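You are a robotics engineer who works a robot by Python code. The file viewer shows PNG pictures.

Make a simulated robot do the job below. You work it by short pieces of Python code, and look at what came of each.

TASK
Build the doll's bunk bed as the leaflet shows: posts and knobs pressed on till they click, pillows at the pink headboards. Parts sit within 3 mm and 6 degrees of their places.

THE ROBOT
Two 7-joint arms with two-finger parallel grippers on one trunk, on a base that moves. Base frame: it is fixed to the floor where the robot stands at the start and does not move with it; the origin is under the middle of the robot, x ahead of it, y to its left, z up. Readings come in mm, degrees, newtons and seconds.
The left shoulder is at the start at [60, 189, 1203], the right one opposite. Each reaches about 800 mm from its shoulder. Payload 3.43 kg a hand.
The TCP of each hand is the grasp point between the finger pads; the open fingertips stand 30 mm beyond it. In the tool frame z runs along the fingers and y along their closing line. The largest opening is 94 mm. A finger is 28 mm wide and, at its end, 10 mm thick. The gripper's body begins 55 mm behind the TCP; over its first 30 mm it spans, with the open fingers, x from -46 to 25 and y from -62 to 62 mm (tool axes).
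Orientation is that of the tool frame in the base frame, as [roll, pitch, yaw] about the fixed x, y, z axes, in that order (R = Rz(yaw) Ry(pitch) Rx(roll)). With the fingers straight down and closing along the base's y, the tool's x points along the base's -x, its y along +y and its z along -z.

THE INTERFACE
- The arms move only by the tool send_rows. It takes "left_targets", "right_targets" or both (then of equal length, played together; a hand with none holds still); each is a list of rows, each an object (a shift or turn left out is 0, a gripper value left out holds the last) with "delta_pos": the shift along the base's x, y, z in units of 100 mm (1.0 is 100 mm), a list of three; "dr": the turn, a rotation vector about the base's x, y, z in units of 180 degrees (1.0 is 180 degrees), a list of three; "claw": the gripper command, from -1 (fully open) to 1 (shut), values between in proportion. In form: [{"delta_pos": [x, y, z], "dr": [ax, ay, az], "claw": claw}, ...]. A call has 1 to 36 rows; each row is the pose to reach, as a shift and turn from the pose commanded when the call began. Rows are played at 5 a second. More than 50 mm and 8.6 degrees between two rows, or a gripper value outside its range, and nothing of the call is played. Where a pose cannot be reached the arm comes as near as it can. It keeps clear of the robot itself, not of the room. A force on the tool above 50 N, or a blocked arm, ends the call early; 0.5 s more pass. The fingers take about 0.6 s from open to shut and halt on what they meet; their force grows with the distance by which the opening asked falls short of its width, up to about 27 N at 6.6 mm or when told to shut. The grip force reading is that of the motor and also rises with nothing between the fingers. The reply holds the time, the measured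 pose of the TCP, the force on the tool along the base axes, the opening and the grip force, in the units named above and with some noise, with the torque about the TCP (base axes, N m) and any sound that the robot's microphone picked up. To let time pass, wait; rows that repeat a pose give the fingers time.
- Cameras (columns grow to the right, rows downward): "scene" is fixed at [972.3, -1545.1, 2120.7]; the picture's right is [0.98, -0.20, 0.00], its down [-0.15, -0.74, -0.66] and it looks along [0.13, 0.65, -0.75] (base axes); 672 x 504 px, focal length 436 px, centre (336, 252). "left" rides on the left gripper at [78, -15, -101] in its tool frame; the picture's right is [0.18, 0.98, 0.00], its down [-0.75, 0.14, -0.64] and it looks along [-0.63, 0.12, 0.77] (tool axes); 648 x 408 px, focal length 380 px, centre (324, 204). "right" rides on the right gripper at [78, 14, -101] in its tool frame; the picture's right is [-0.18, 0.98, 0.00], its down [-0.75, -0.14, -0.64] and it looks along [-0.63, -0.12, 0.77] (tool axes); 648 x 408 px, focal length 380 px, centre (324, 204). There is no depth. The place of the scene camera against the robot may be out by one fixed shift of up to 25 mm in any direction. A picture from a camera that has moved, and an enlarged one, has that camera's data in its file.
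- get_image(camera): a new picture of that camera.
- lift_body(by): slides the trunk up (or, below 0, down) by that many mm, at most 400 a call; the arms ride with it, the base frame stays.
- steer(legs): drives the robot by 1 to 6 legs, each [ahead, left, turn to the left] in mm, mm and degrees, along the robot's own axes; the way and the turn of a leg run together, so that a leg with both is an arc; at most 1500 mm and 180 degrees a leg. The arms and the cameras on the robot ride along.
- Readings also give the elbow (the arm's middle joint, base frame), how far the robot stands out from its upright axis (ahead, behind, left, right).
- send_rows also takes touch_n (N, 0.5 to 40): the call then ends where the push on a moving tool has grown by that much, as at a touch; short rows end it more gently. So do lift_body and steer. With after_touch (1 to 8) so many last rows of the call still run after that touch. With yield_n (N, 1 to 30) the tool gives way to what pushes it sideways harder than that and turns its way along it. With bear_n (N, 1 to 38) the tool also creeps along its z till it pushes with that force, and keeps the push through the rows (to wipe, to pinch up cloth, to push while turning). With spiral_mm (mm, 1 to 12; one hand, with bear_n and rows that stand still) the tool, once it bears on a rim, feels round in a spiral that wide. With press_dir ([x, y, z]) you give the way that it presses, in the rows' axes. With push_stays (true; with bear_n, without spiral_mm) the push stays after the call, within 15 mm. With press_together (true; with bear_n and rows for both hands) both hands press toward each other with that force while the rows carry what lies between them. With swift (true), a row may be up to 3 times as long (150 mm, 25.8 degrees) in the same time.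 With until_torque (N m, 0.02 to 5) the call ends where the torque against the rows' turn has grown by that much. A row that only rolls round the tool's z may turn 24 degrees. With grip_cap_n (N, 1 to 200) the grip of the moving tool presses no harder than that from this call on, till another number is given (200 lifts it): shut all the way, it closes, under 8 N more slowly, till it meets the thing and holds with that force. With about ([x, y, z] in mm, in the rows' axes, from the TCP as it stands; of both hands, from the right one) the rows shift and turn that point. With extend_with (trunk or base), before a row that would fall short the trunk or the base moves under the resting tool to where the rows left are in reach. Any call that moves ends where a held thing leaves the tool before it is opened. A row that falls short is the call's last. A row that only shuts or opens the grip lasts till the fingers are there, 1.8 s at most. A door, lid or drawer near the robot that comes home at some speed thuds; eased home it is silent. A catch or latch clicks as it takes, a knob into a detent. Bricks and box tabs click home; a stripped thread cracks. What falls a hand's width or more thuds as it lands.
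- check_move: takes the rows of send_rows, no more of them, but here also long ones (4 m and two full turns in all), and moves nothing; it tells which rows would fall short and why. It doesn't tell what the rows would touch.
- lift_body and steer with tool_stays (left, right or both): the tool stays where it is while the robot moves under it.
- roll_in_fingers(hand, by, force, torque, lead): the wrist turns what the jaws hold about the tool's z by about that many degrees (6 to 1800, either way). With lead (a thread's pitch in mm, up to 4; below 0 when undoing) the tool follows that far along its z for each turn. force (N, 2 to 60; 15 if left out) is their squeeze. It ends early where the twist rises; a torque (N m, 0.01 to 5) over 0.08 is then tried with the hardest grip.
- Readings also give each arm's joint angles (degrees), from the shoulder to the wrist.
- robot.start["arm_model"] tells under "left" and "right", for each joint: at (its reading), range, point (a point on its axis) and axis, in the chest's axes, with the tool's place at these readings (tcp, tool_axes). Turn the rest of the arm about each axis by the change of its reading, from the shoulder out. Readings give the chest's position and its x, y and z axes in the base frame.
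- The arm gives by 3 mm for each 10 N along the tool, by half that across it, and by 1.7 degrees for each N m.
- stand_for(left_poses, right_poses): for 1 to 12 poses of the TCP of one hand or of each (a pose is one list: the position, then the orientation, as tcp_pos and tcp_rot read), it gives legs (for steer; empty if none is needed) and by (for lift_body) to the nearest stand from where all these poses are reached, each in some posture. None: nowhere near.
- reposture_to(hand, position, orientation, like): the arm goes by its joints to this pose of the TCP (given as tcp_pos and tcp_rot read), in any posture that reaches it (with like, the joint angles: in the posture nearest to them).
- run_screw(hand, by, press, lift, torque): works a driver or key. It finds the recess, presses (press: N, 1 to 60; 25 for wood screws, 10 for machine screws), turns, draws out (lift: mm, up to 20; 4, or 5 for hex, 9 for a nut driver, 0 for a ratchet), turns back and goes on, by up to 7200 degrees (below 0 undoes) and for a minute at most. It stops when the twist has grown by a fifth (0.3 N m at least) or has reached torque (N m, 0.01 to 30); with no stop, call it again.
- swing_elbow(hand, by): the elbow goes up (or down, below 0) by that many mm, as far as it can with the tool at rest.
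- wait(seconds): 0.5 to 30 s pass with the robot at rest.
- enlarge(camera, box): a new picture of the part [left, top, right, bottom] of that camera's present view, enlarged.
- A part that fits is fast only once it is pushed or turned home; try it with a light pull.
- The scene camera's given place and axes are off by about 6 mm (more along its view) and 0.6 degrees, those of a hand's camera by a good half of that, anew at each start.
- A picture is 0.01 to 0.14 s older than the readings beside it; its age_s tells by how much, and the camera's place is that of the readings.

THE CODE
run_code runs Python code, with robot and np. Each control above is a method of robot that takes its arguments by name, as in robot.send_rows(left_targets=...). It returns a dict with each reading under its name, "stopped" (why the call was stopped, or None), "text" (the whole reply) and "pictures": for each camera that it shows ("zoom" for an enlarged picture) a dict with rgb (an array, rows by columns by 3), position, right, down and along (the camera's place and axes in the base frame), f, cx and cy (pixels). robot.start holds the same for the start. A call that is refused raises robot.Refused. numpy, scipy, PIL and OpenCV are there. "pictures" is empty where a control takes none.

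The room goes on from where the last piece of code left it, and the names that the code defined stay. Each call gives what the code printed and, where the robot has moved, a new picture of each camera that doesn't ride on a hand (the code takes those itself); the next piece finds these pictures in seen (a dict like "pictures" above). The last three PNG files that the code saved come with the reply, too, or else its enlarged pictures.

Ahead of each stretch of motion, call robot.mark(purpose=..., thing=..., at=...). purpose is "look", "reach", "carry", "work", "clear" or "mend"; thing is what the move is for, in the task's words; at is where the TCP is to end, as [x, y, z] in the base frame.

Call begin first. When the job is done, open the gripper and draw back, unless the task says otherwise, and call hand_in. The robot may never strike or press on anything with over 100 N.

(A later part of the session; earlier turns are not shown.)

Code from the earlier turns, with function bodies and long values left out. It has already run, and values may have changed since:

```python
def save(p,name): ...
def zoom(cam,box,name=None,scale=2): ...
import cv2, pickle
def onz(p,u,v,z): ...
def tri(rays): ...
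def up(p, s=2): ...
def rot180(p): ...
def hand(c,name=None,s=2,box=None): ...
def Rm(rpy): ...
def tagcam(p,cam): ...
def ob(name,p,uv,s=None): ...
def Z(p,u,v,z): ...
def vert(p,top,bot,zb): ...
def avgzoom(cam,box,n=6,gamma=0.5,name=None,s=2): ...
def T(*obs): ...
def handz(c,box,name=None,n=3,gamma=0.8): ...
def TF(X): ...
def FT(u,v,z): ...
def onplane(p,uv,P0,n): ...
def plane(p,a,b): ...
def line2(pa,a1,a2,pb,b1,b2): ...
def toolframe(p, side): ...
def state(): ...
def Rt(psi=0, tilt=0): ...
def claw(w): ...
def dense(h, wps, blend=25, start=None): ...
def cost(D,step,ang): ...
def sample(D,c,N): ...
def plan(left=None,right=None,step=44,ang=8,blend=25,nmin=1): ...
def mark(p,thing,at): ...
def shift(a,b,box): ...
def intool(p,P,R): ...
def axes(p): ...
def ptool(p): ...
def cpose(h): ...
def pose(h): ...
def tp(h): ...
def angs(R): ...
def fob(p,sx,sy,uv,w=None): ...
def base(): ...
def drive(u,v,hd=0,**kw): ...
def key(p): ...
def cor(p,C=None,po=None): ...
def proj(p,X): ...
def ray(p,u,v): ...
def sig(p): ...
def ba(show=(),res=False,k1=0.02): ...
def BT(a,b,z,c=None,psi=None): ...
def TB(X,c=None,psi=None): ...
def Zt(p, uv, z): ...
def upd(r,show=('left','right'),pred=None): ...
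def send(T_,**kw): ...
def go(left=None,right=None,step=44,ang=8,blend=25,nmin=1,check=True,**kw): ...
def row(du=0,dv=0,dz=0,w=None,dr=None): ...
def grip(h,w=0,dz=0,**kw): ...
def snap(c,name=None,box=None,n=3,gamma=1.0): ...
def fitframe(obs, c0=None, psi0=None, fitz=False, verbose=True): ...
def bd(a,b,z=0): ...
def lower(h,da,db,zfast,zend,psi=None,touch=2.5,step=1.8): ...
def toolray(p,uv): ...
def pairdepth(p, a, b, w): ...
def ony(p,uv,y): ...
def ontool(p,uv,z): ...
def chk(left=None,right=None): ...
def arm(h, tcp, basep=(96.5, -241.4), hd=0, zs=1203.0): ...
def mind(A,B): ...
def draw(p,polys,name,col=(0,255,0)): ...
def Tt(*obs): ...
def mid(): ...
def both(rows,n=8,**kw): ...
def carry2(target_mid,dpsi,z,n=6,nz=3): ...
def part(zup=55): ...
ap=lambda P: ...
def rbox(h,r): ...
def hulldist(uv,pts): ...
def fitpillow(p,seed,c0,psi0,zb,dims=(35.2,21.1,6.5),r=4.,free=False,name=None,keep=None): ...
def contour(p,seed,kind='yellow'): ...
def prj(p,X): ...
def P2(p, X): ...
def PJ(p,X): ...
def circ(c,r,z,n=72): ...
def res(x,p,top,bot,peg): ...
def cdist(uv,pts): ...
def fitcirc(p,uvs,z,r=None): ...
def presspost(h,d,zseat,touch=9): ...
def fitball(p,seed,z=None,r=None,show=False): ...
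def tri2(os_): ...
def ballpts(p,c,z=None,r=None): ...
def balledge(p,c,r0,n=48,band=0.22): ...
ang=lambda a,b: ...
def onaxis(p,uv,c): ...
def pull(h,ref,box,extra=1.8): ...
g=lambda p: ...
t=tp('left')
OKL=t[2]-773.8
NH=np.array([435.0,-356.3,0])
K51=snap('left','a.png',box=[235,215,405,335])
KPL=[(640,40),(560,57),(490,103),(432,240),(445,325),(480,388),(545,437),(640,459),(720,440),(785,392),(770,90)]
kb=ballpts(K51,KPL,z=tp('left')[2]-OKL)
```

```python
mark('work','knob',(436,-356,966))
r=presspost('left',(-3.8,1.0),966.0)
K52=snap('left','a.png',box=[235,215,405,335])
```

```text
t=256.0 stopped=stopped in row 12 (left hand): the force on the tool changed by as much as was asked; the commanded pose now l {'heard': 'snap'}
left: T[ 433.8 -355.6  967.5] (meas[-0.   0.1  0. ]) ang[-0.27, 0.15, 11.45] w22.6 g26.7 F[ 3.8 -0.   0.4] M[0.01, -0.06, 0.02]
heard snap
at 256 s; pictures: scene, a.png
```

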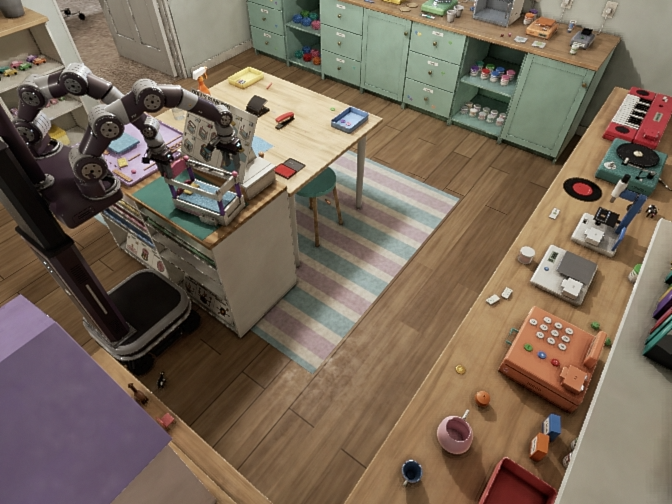

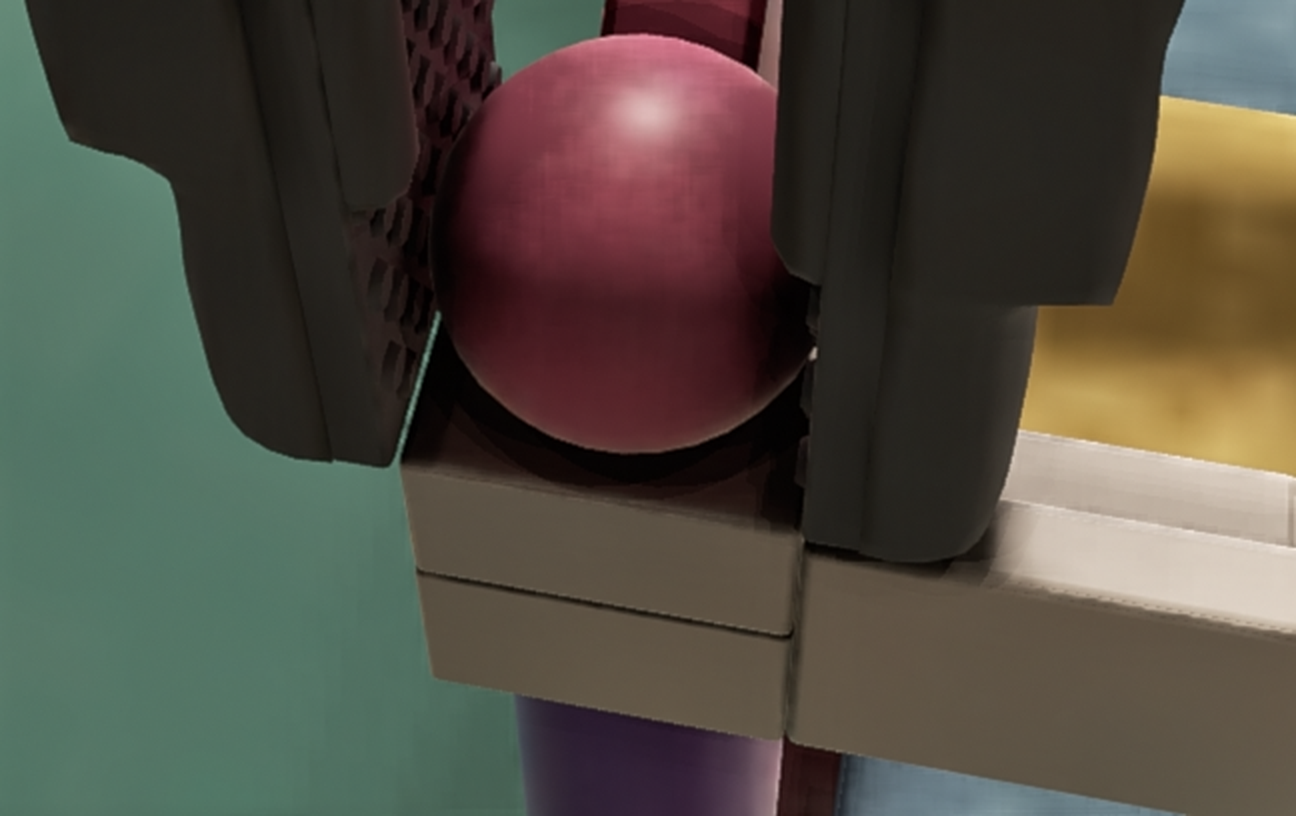

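```python
r,K53=pull('left',K52,[235,215,405,335],2.0)
print('block shift px',cv2.phaseCorrelate(g(K52)[480:800,380:1290],g(K53)[480:800,380:1290]))
KS15=snap('scene','b.png',box=[85,115,175,183])
```

```text
t=256.8 stopped= {'left_mean force': [4.27, 0.68, -3.09], 'right_mean force': [-0.06, 0.39, 0.18]}
left: T[ 433.5 -355.6  969.2] (meas[-0.2 -0.  -0.1]) ang[-0.26, 0.13, 11.41] w22.6 g26.5 F[ 4.1 -3.2 -2.8] M[0.02, -0.06, 0.02]
block shift px ((0.00808170226986249, 0.2861366250085098), 0.7295809315641721)
at 257 s; pictures: scene, a.png, b.png
```

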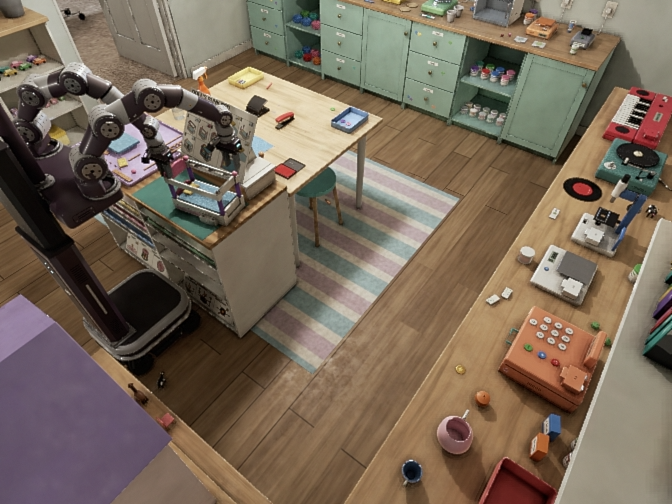

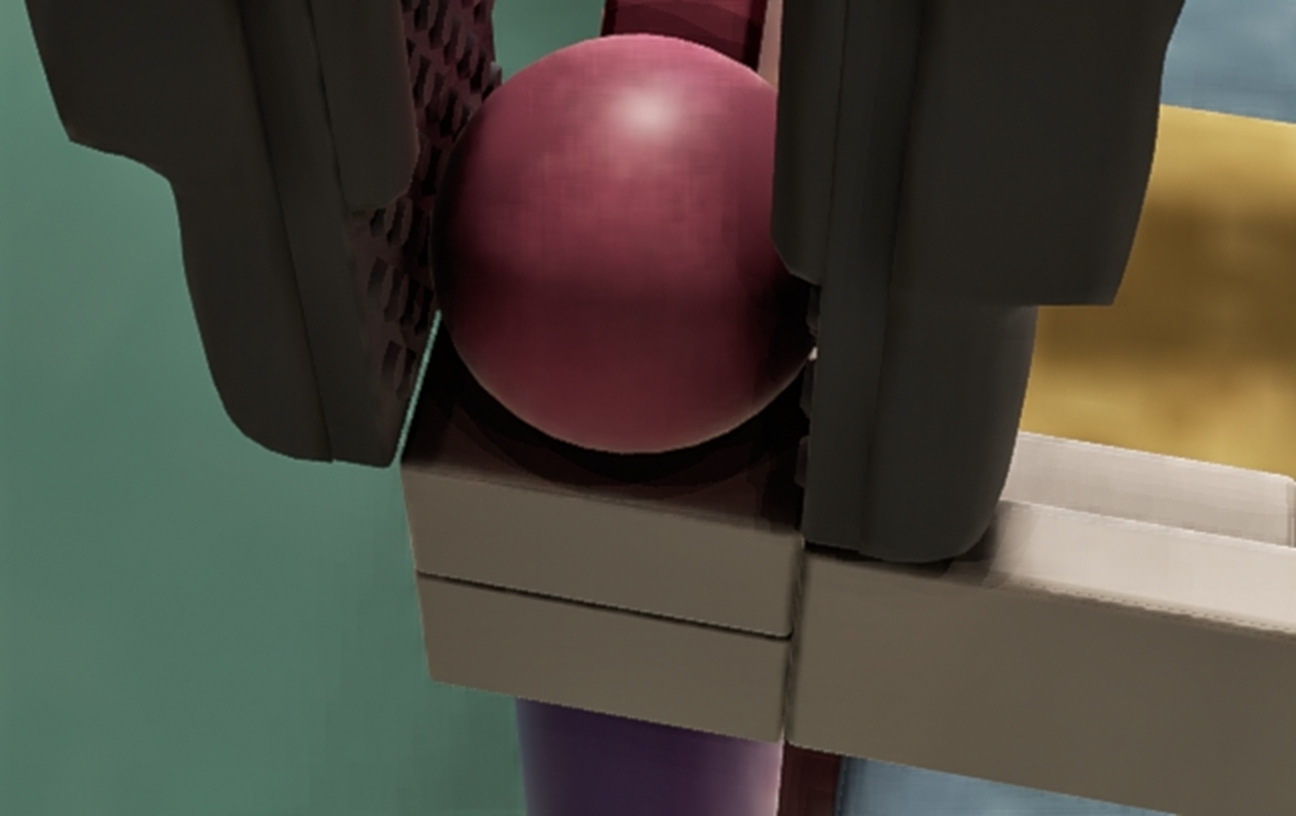

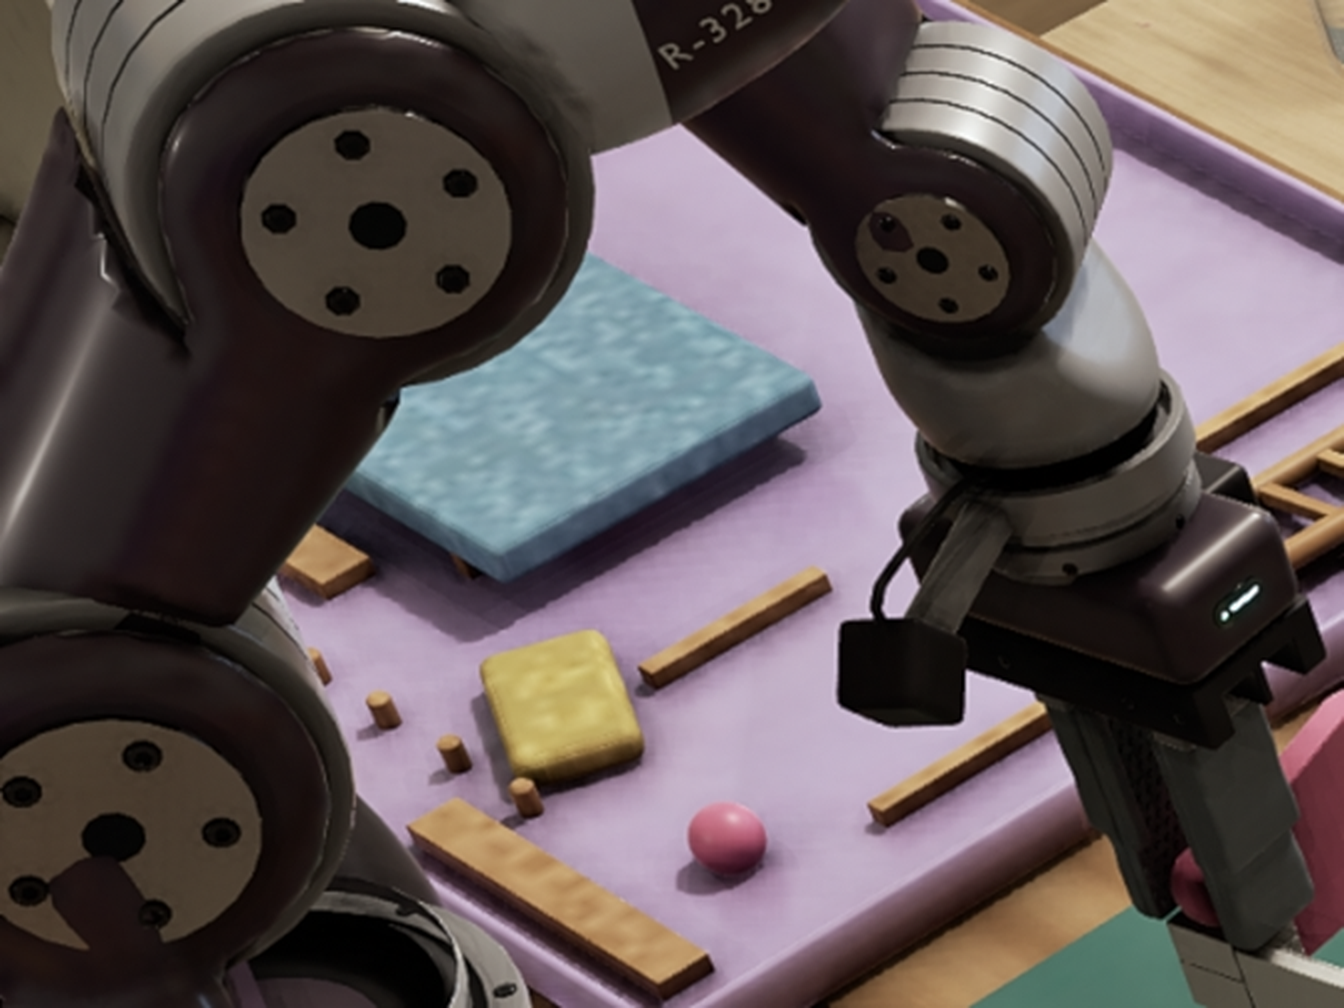

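```python
kC=fitball(KS15,(727,838),z=773.8); print(kC[:3])
mark('clear','knob',(434,-356,1005))
send({'left_targets':[row(0.6,-0.2,-2.2),row(0.6,-0.2,-2.2,w=34)]})
t=tp('left')
mark('reach','knob',(462,6.5,842))
go(left=[((t[0],t[1],1003),Rt(11.3),34),((440,-260,1003),Rt(22),30),((472,270.6,870),Rt(90),10),((472,270.6,840),Rt(90),10)],
   right=[((500,-370,1018),Rt(11.3),36),((475,-230,1005),Rt(11.3),36),((462,6.5,868),Rt(11.3),36),((462,6.5,842),Rt(11.3),36)],blend=14)
K54=snap('right','a.png',box=[235,250,405,370]); K55=snap('left','b.png')
```

```text
(array([460.4,   4.6, 773.8]), np.float64(11.582099769665456), np.float64(1.3794928442971266))
t=257.5 stopped= 
left: T[ 432.4 -355.1  967.5] (meas[-0.4  0.2  0.3]) ang[0.06, 0.33, 11.55] w34.3 g0.1 F[-0.3  0.3 -0.5] M[-0.01, 0.02, 0.02]
t=262.5 stopped= 
left: T[470.9 272.3 839.7] (meas[-0.  0. -0.]) ang[-0.23, 0.08, 89.9] w9.9 g0.1 F[ 0.5 -0.  -0.1] M[0.02, 0.01, 0.01]
right: T[462.4   5.9 844.1] (meas[ 0.  -0.   0.1]) ang[-0.12, 0.01, 11.18] w36.6 g0.1 F[ 0.2 -0.8 -0.7] M[0.0, 0.0, 0.01]
at 262 s; pictures: scene, a.png, b.png
```

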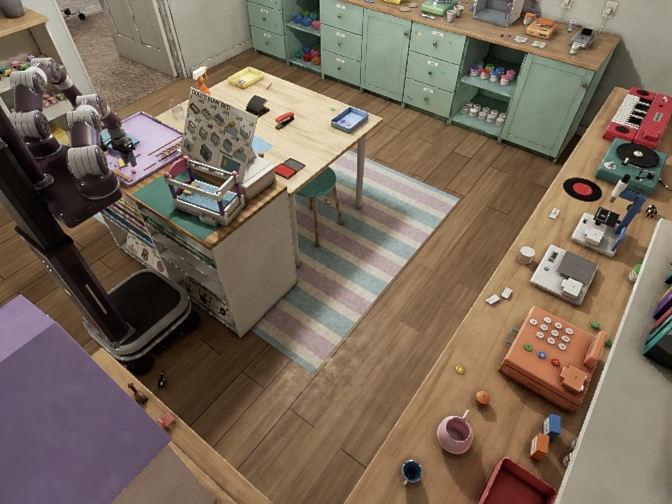

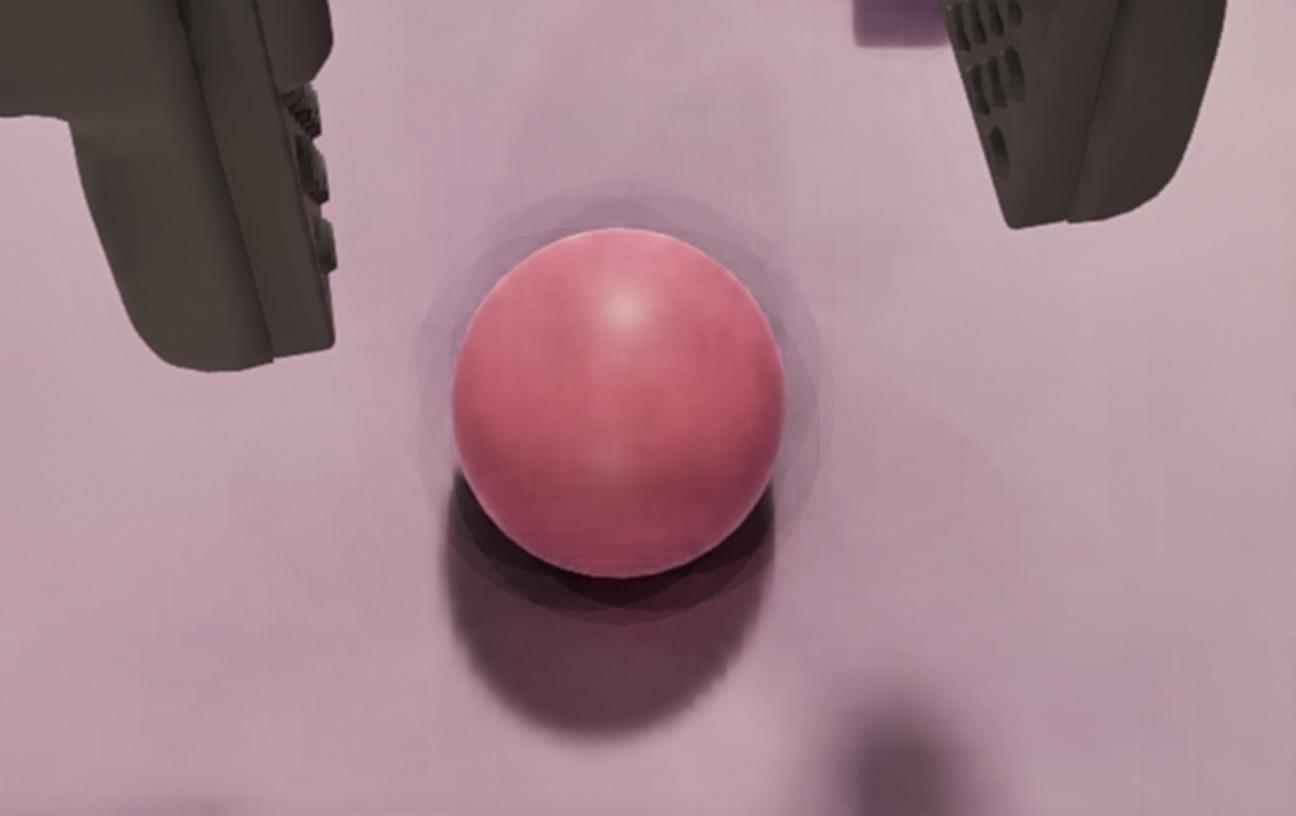

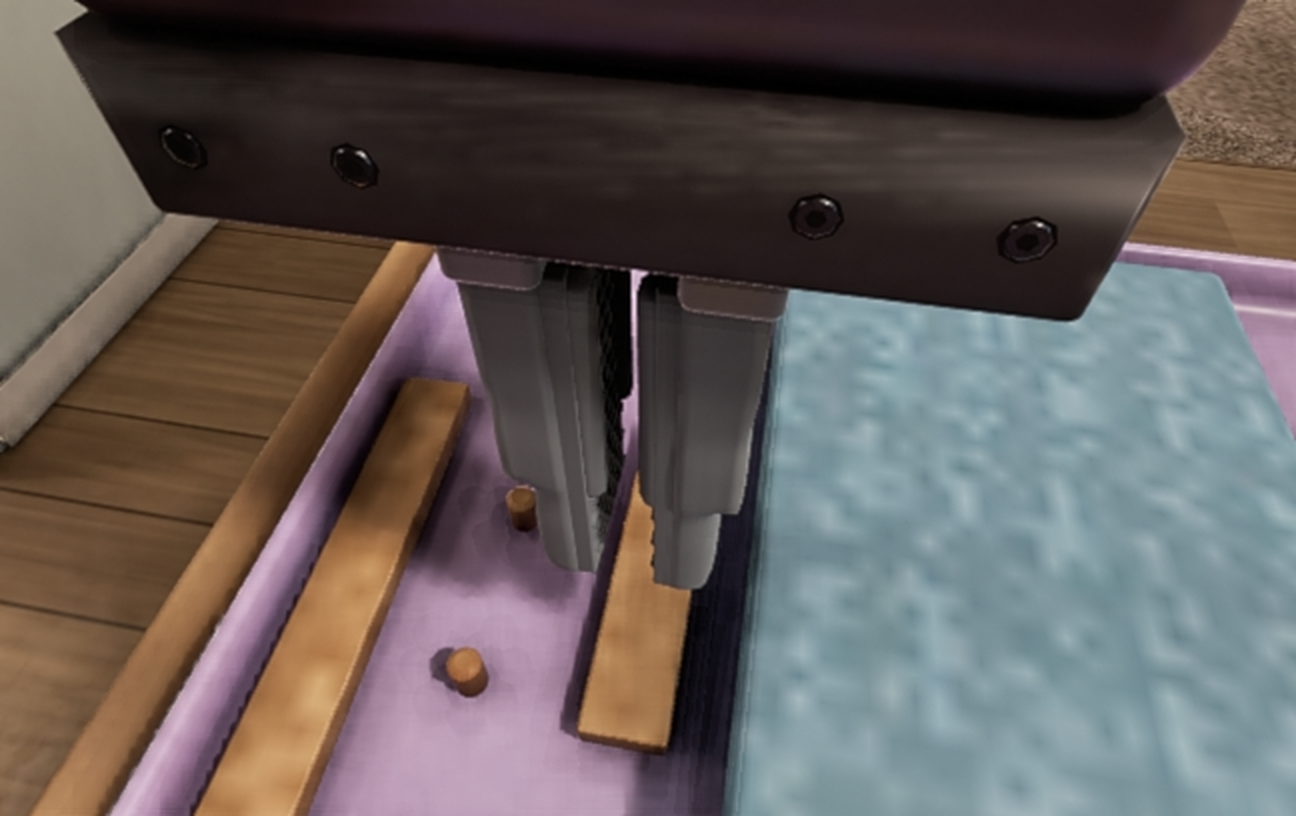

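```python
kC=ballpts(K54,balledge(K54,(619,402),170,band=.1),z=773.8); print(kC[:3])
print('slat2',[Zt(K55,uv,773.7).round(1) for uv in [(579,733),(667,744),(637,474),(689,592)]])
print('mattress',[Zt(K55,uv,790).round(1) for uv in [(724,800),(760,480),(776,330)]])
print('slat1',[Zt(K55,uv,773.7).round(1) for uv in [(407,378),(469,383),(198,815),(297,815)]])
print('pins',Zt(K55,(464,661),778),Zt(K55,(520,496),778))
mark('reach','knob',(kC[0][0],kC[0][1],798))
t=tp('right'); d=kC[0][:2]-t[:2]
send({'right_targets':[row(d[0],d[1],-14),row(d[0],d[1],-28),row(d[0],d[1],-39),row(d[0],d[1],798.2-t[2])]})
K56=snap('right','a.png',box=[220,200,420,340])
```

```text
(array([460.8,   7.5, 773.8]), np.float64(11.618488214545645), np.float64(0.42356170315287667))
slat2 [array([464.4, 239.3, 773.7]), array([483.3, 240.5, 773.7]), array([463.9, 308. , 773.7]), array([482.8, 276.1, 773.7])]
mattress [array([495.6, 228. , 790. ]), array([496. , 300.5, 790. ]), array([496. , 353.9, 790. ])]
slat1 [array([389.2, 329.7, 773.7]), array([408.2, 331.3, 773.7]), array([393.2, 210.1, 773.7]), array([412.7, 213.7, 773.7])]
pins [436.3 248.4 778. ] [436.  292.6 778. ]
t=263.6 stopped= 
right: T[459.7   6.9 797.3] (meas[-0.8 -0.4 -0.6]) ang[-0.18, 0.1, 11.15] w36.6 g0.1 F[-0.9 -0.1 -0.4] M[0.01, 0.01, 0.01]
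at 264 s; pictures: scene, a.png
```

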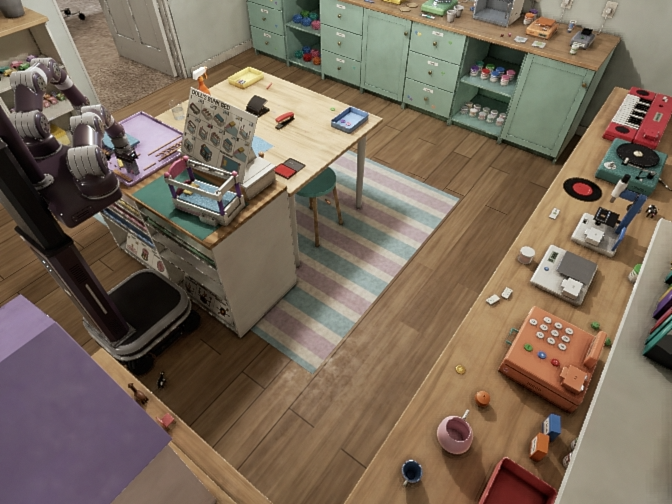

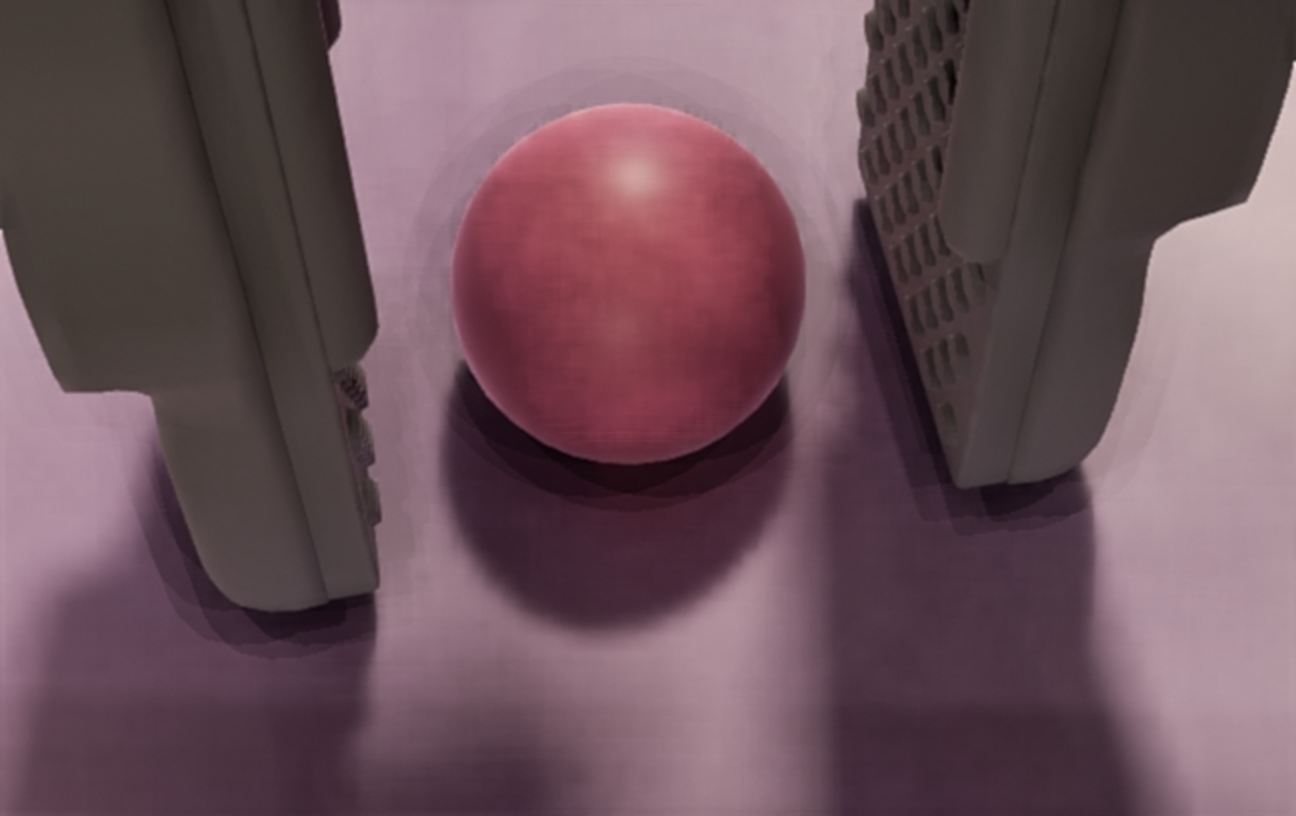

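```python
send({'right_targets':[row(0.5,0.3,0.8,w=28),row(0.5,0.3,0.8,w=22),row(0.5,0.3,0.8,w=0),row(0.5,0.3,0.8,w=0)]})
t=tp('right'); OKR=t[2]-773.8
NF=np.array([484.7,-607.8,0])-bd(2.0,0)
mark('carry','knob',(NF[0],NF[1],988))
go(right=[((t[0],t[1],838),Rt(11.3),0),((455,-250,1012),Rt(11.3),0),((NF[0],NF[1],1008),Rt(11.3),0),((NF[0],NF[1],988),Rt(11.3),0)],
   left=[((473.6,271,830),Rt(90.3),10),((473.6,271,807),Rt(90.3),10)],blend=14)
K57=snap('right','a.png',box=[235,215,405,335]); K58=snap('left','b.png')
```

```text
t=264.8 stopped= {'left_mean force': [0.01, -0.17, 0.32], 'right_mean force': [-0.17, 0.03, -0.23]}
right: T[460.4   7.  798. ] (meas[ 0.3 -0.2 -0.2]) ang[-0.28, 0.02, 11.19] w22.6 g27.3 F[-0.2 -0.5 -0.5] M[-0.03, 0.03, -0.01]
t=268.9 stopped= 
left: T[474.3 268.2 807.5] (meas[ 0.9 -0.1  0.7]) ang[0.24, -0.29, 90.41] w9.9 g0.1 F[ 0.2  0.6 -0.2] M[0.03, 0.03, -0.01]
right: T[ 484.4 -606.9  990.8] (meas[0.  0.  0.1]) ang[-0.02, -0.13, 11.18] w22.6 g27.0 F[ 0.   0.5 -0.8] M[0.03, 0.03, 0.0]
at 269 s; pictures: scene, a.png, b.png
```

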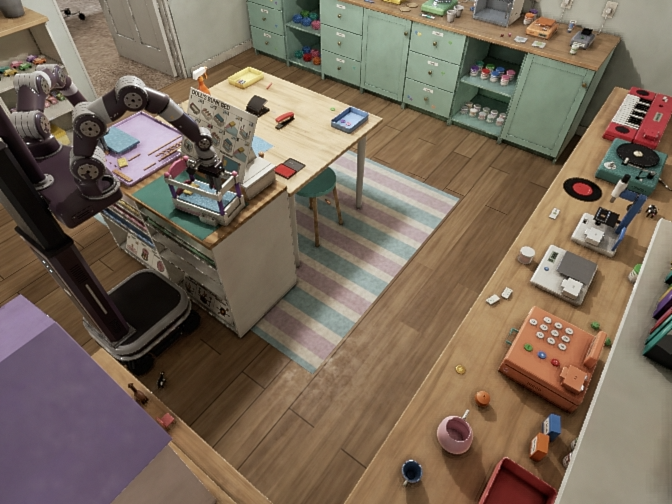

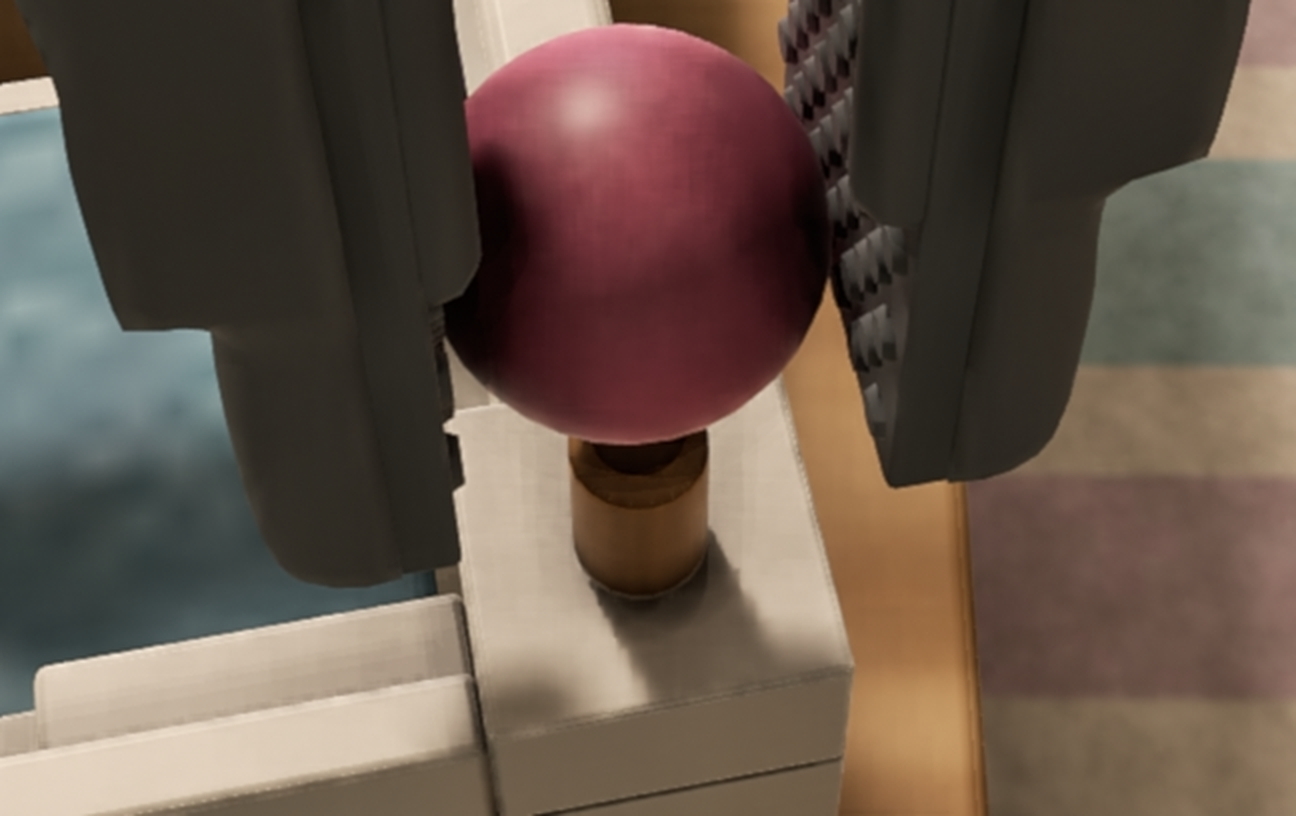

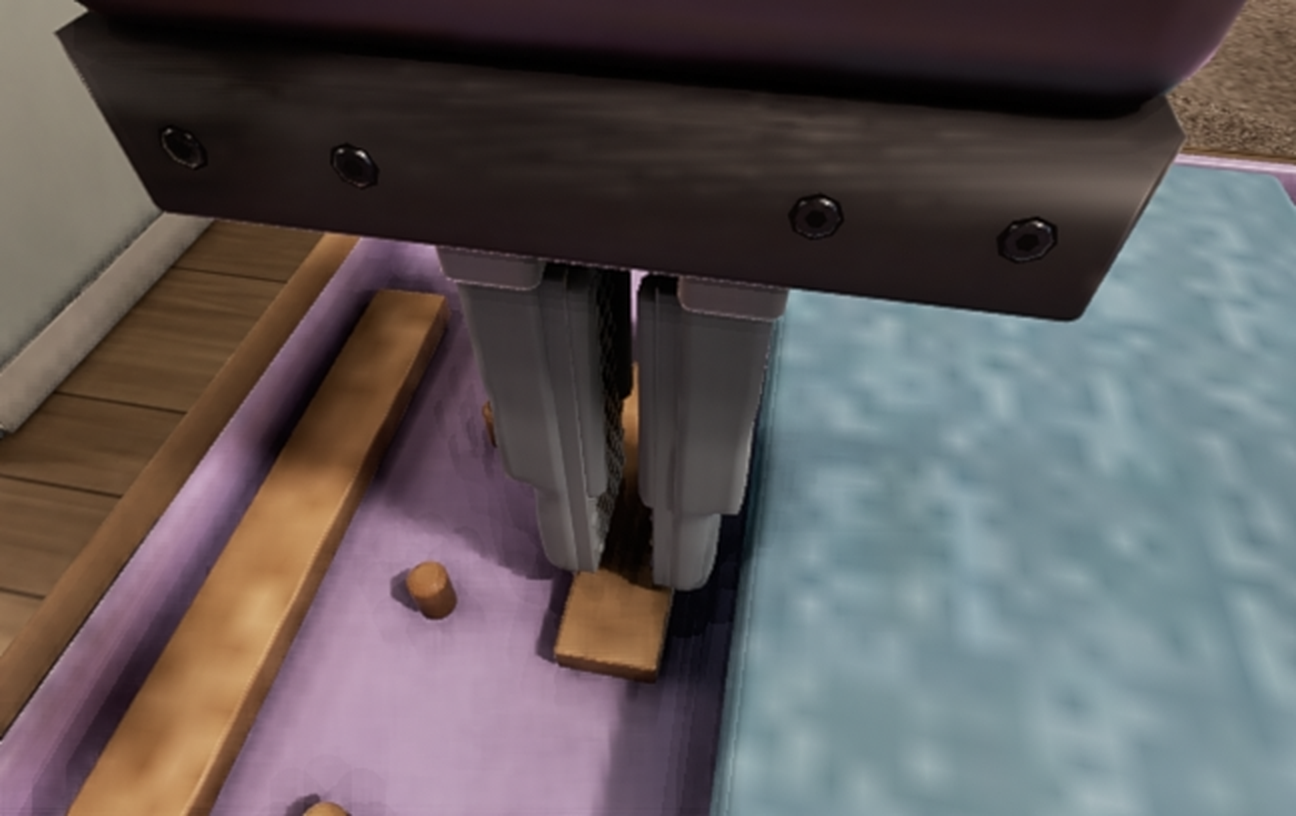

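```python
KPR=[(630,23),(540,46),(468,98),(740,55),(800,125),(831,235),(810,335),(760,395),(700,430),(625,445),(540,424),(470,372)]
kb=ballpts(K57,KPR,z=tp('right')[2]-OKR); print('knob',kb[:3],tp('right'))
for z_ in (935.5,937,938.5):
    a_,b_=Zt(K57,(486,740),z_),Zt(K57,(853,668),z_); c_=(a_+b_)/2+bd(11.75,0)
    pb=fitcirc(K57,[(574,545),(592,582),(640,598),(688,581),(709,540)],z_,4.45)
    print(z_,'side',np.linalg.norm(a_-b_),c_,c_[:2]-kb[0][:2],pb[:2]-kb[0][:2])
```

```text
knob (array([ 486.5, -606.4,  966.6]), np.float64(11.939035507878058), np.float64(0.9345061984631691)) [ 484.4 -606.9  990.8]
935.5 side 23.60105926607387 [ 483.2 -606.8  935.5] [-3.4 -0.4] [-3.4 -0.5]
937 side 23.37425020270391 [ 482.5 -606.8  937. ] [-4.  -0.4] [-4.1 -0.6]
938.5 side 23.14744113933419 [ 481.9 -606.8  938.5] [-4.6 -0.4] [-4.8 -0.6]
at 269 s; pictures: none, as the robot has not moved
```

```python
mark('work','knob',(481,-607.4,967))
r=presspost('right',(-3.3,-0.4),967.5)
K59=snap('right','b.png',box=[235,215,405,335])
if r.get('heard'):
    f0=max(r['right_ft_force'][2],0)
    r,K60=pull('right',K59,[235,215,405,335],2.0+0.55*f0)
    print('block shift px',cv2.phaseCorrelate(g(K59)[560:800,10:850],g(K60)[560:800,10:850]))
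```

```text
t=272.2 stopped=stopped in row 14 (right hand): the force on the tool changed by as much as was asked; the commanded pose now  {'heard': 'snap'}
right: T[ 481.2 -607.6  968.6] (meas[ 0.  -0.1  0. ]) ang[-0.23, -0.15, 11.14] w22.6 g26.2 F[ 2.1 -1.1 -0.9] M[-0.08, -0.01, -0.04]
heard snap
t=273.1 stopped= {'left_mean force': [-0.09, 0.2, -0.01], 'right_mean force': [1.09, 3.32, -2.14]}
right: T[ 480.9 -607.8  968.7] (meas[-0.2 -0.1 -0.1]) ang[-0.14, -0.26, 11.17] w22.6 g26.8 F[ 3.2  1.8 -2.3] M[-0.08, -0.04, -0.04]
block shift px ((-0.126203153682809, 0.06934163521933101), 0.7702219057966162)
at 273 s; pictures: scene, b.png, a.png
```

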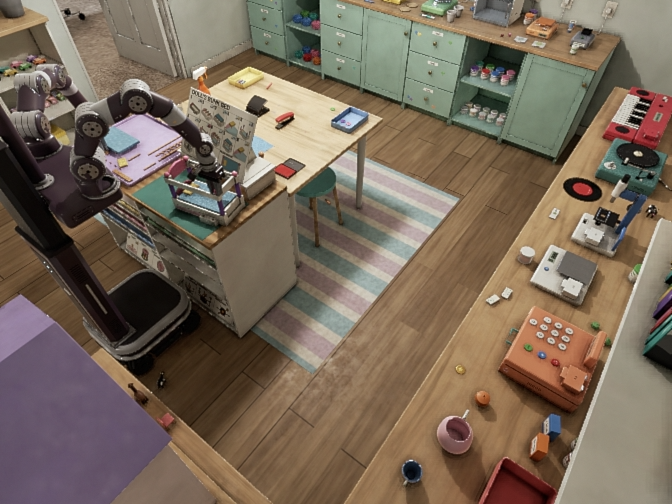

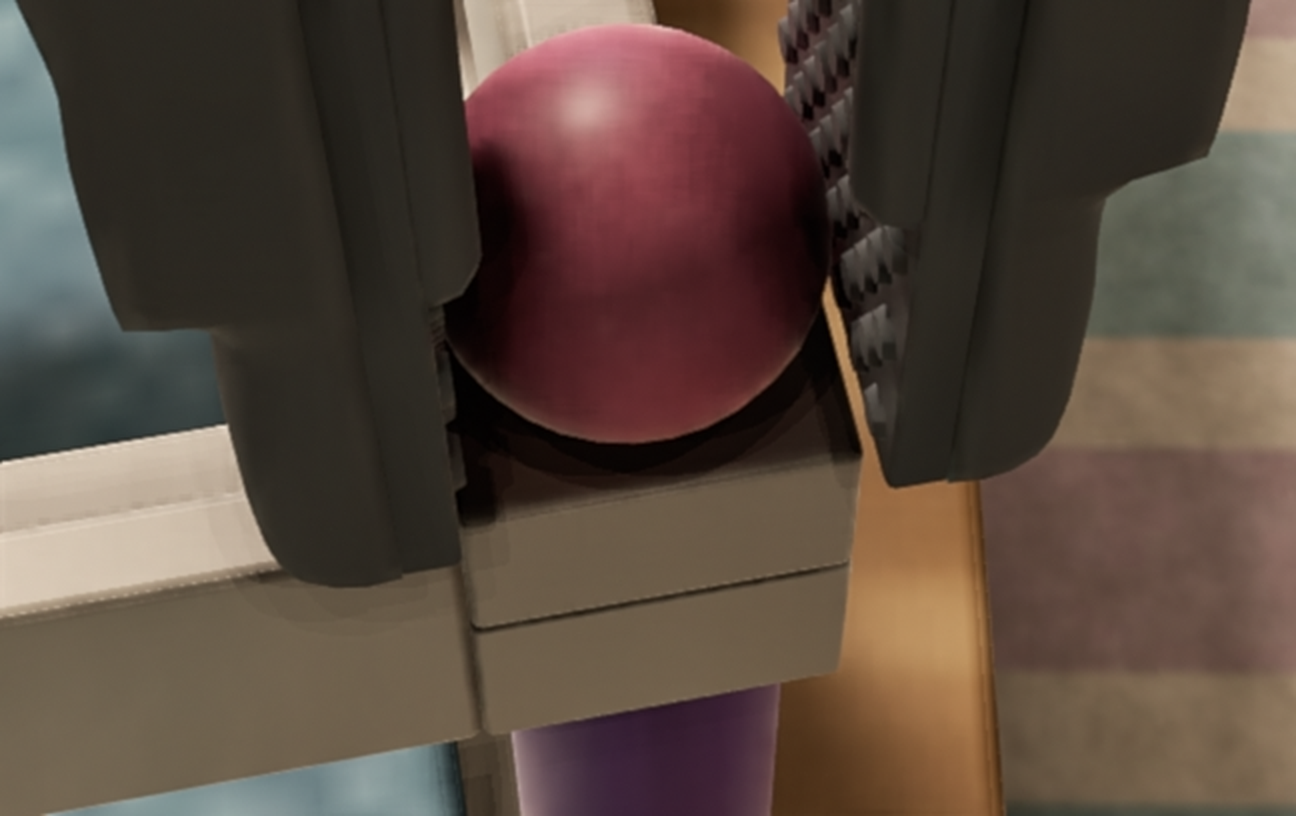

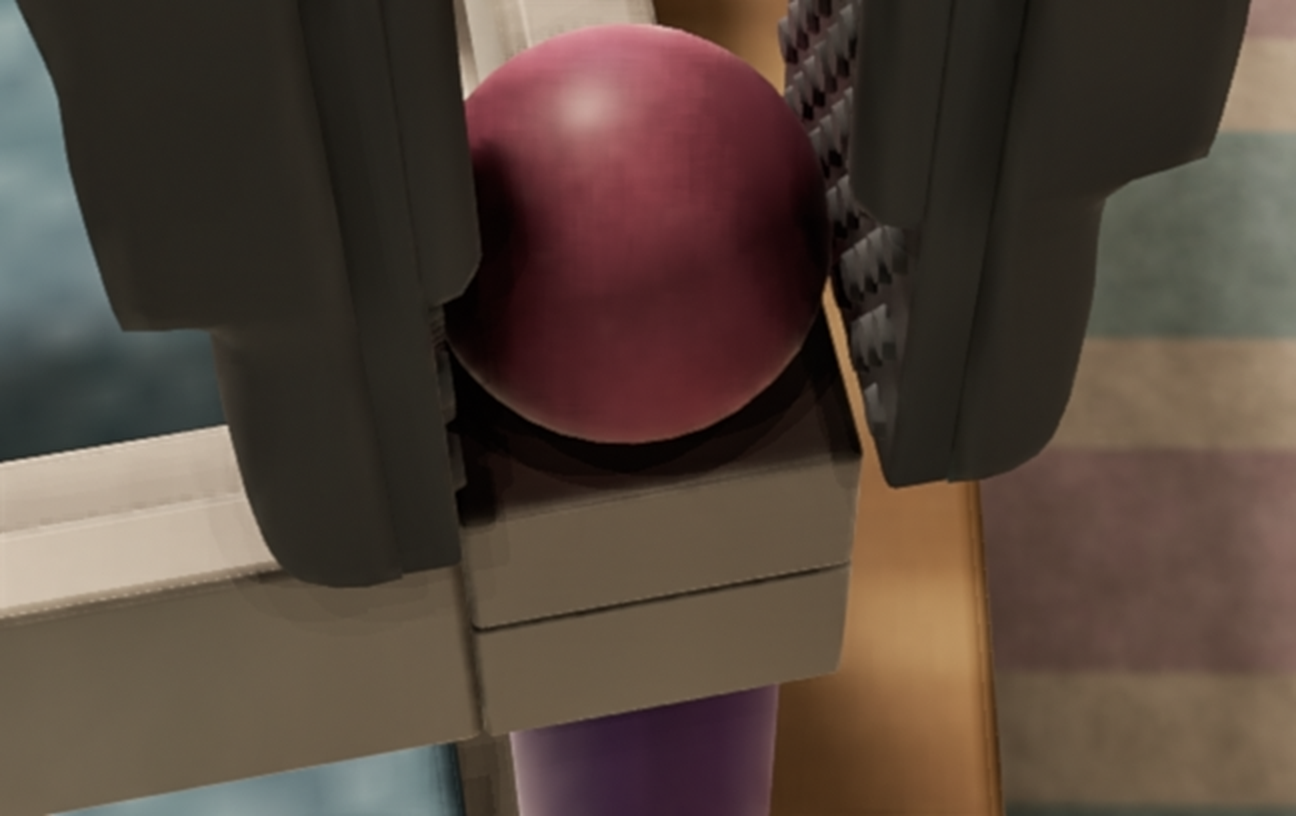

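```python
mark('clear','knob',tp('right'))
send({'right_targets':[row(0.5,0.1,-1.5),row(0.5,0.1,-1.5,w=30),row(0.5,0.1,-1.5,w=34),row(0.5,0.1,-1.5,w=34)],
      'left_targets':[row(0,1,-0.5,w=20),row(0,2,-0.5,w=28),row(0,2,-0.5,w=35),row(0,2,-0.5,w=41)]})
t=tp('right')
mark('reach','slat',(413,-6,835))
go(right=[((t[0],t[1],1008),Rt(11.3),34),((430,-300,1005),Rt(50),26),((413,-6,865),Rt(90),26),((413,-6,835),Rt(90),26)],
   left=[((473.7,270.6,806.5),Rt(90.3),25)],blend=14)
K61=snap('right','a.png'); K62=snap('left','b.png'); KS16=snap('scene','c.png',box=[158,152,258,227])
```

```text
t=274.8 stopped= {'left_mean force': [-0.01, -0.04, -0.09], 'right_mean force': [0.11, 0.08, 0.17]}
left: T[475.  270.3 807.5] (meas[0.1 0.3 0.1]) ang[0.34, -0.27, 90.35] w40.9 g0.0 F[-0.1  0.2  1.4] M[-0.06, -0.02, 0.01]
right: T[ 480.7 -607.   967.2] (meas[-0.4  0.5 -0. ]) ang[0.04, -0.13, 11.16] w34.2 g0.0 F[ 0.3 -0.3  0. ] M[0.0, -0.01, 0.0]
t=279.4 stopped= 
left: T[473.7 270.9 806.2] (meas[ 0.1  0.5 -0.5]) ang[-0.06, 0.31, 90.33] w25.0 g0.0 F[0.6 0.4 0. ] M[0.01, 0.01, 0.01]
right: T[411.4  -5.3 836.2] (meas[-0.  0.  0.]) ang[0.27, -0.01, 90.13] w26.8 g0.1 F[-0.   0.7  0. ] M[0.0, 0.0, -0.01]
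at 279 s; pictures: scene, a.png, b.png, c.png
```

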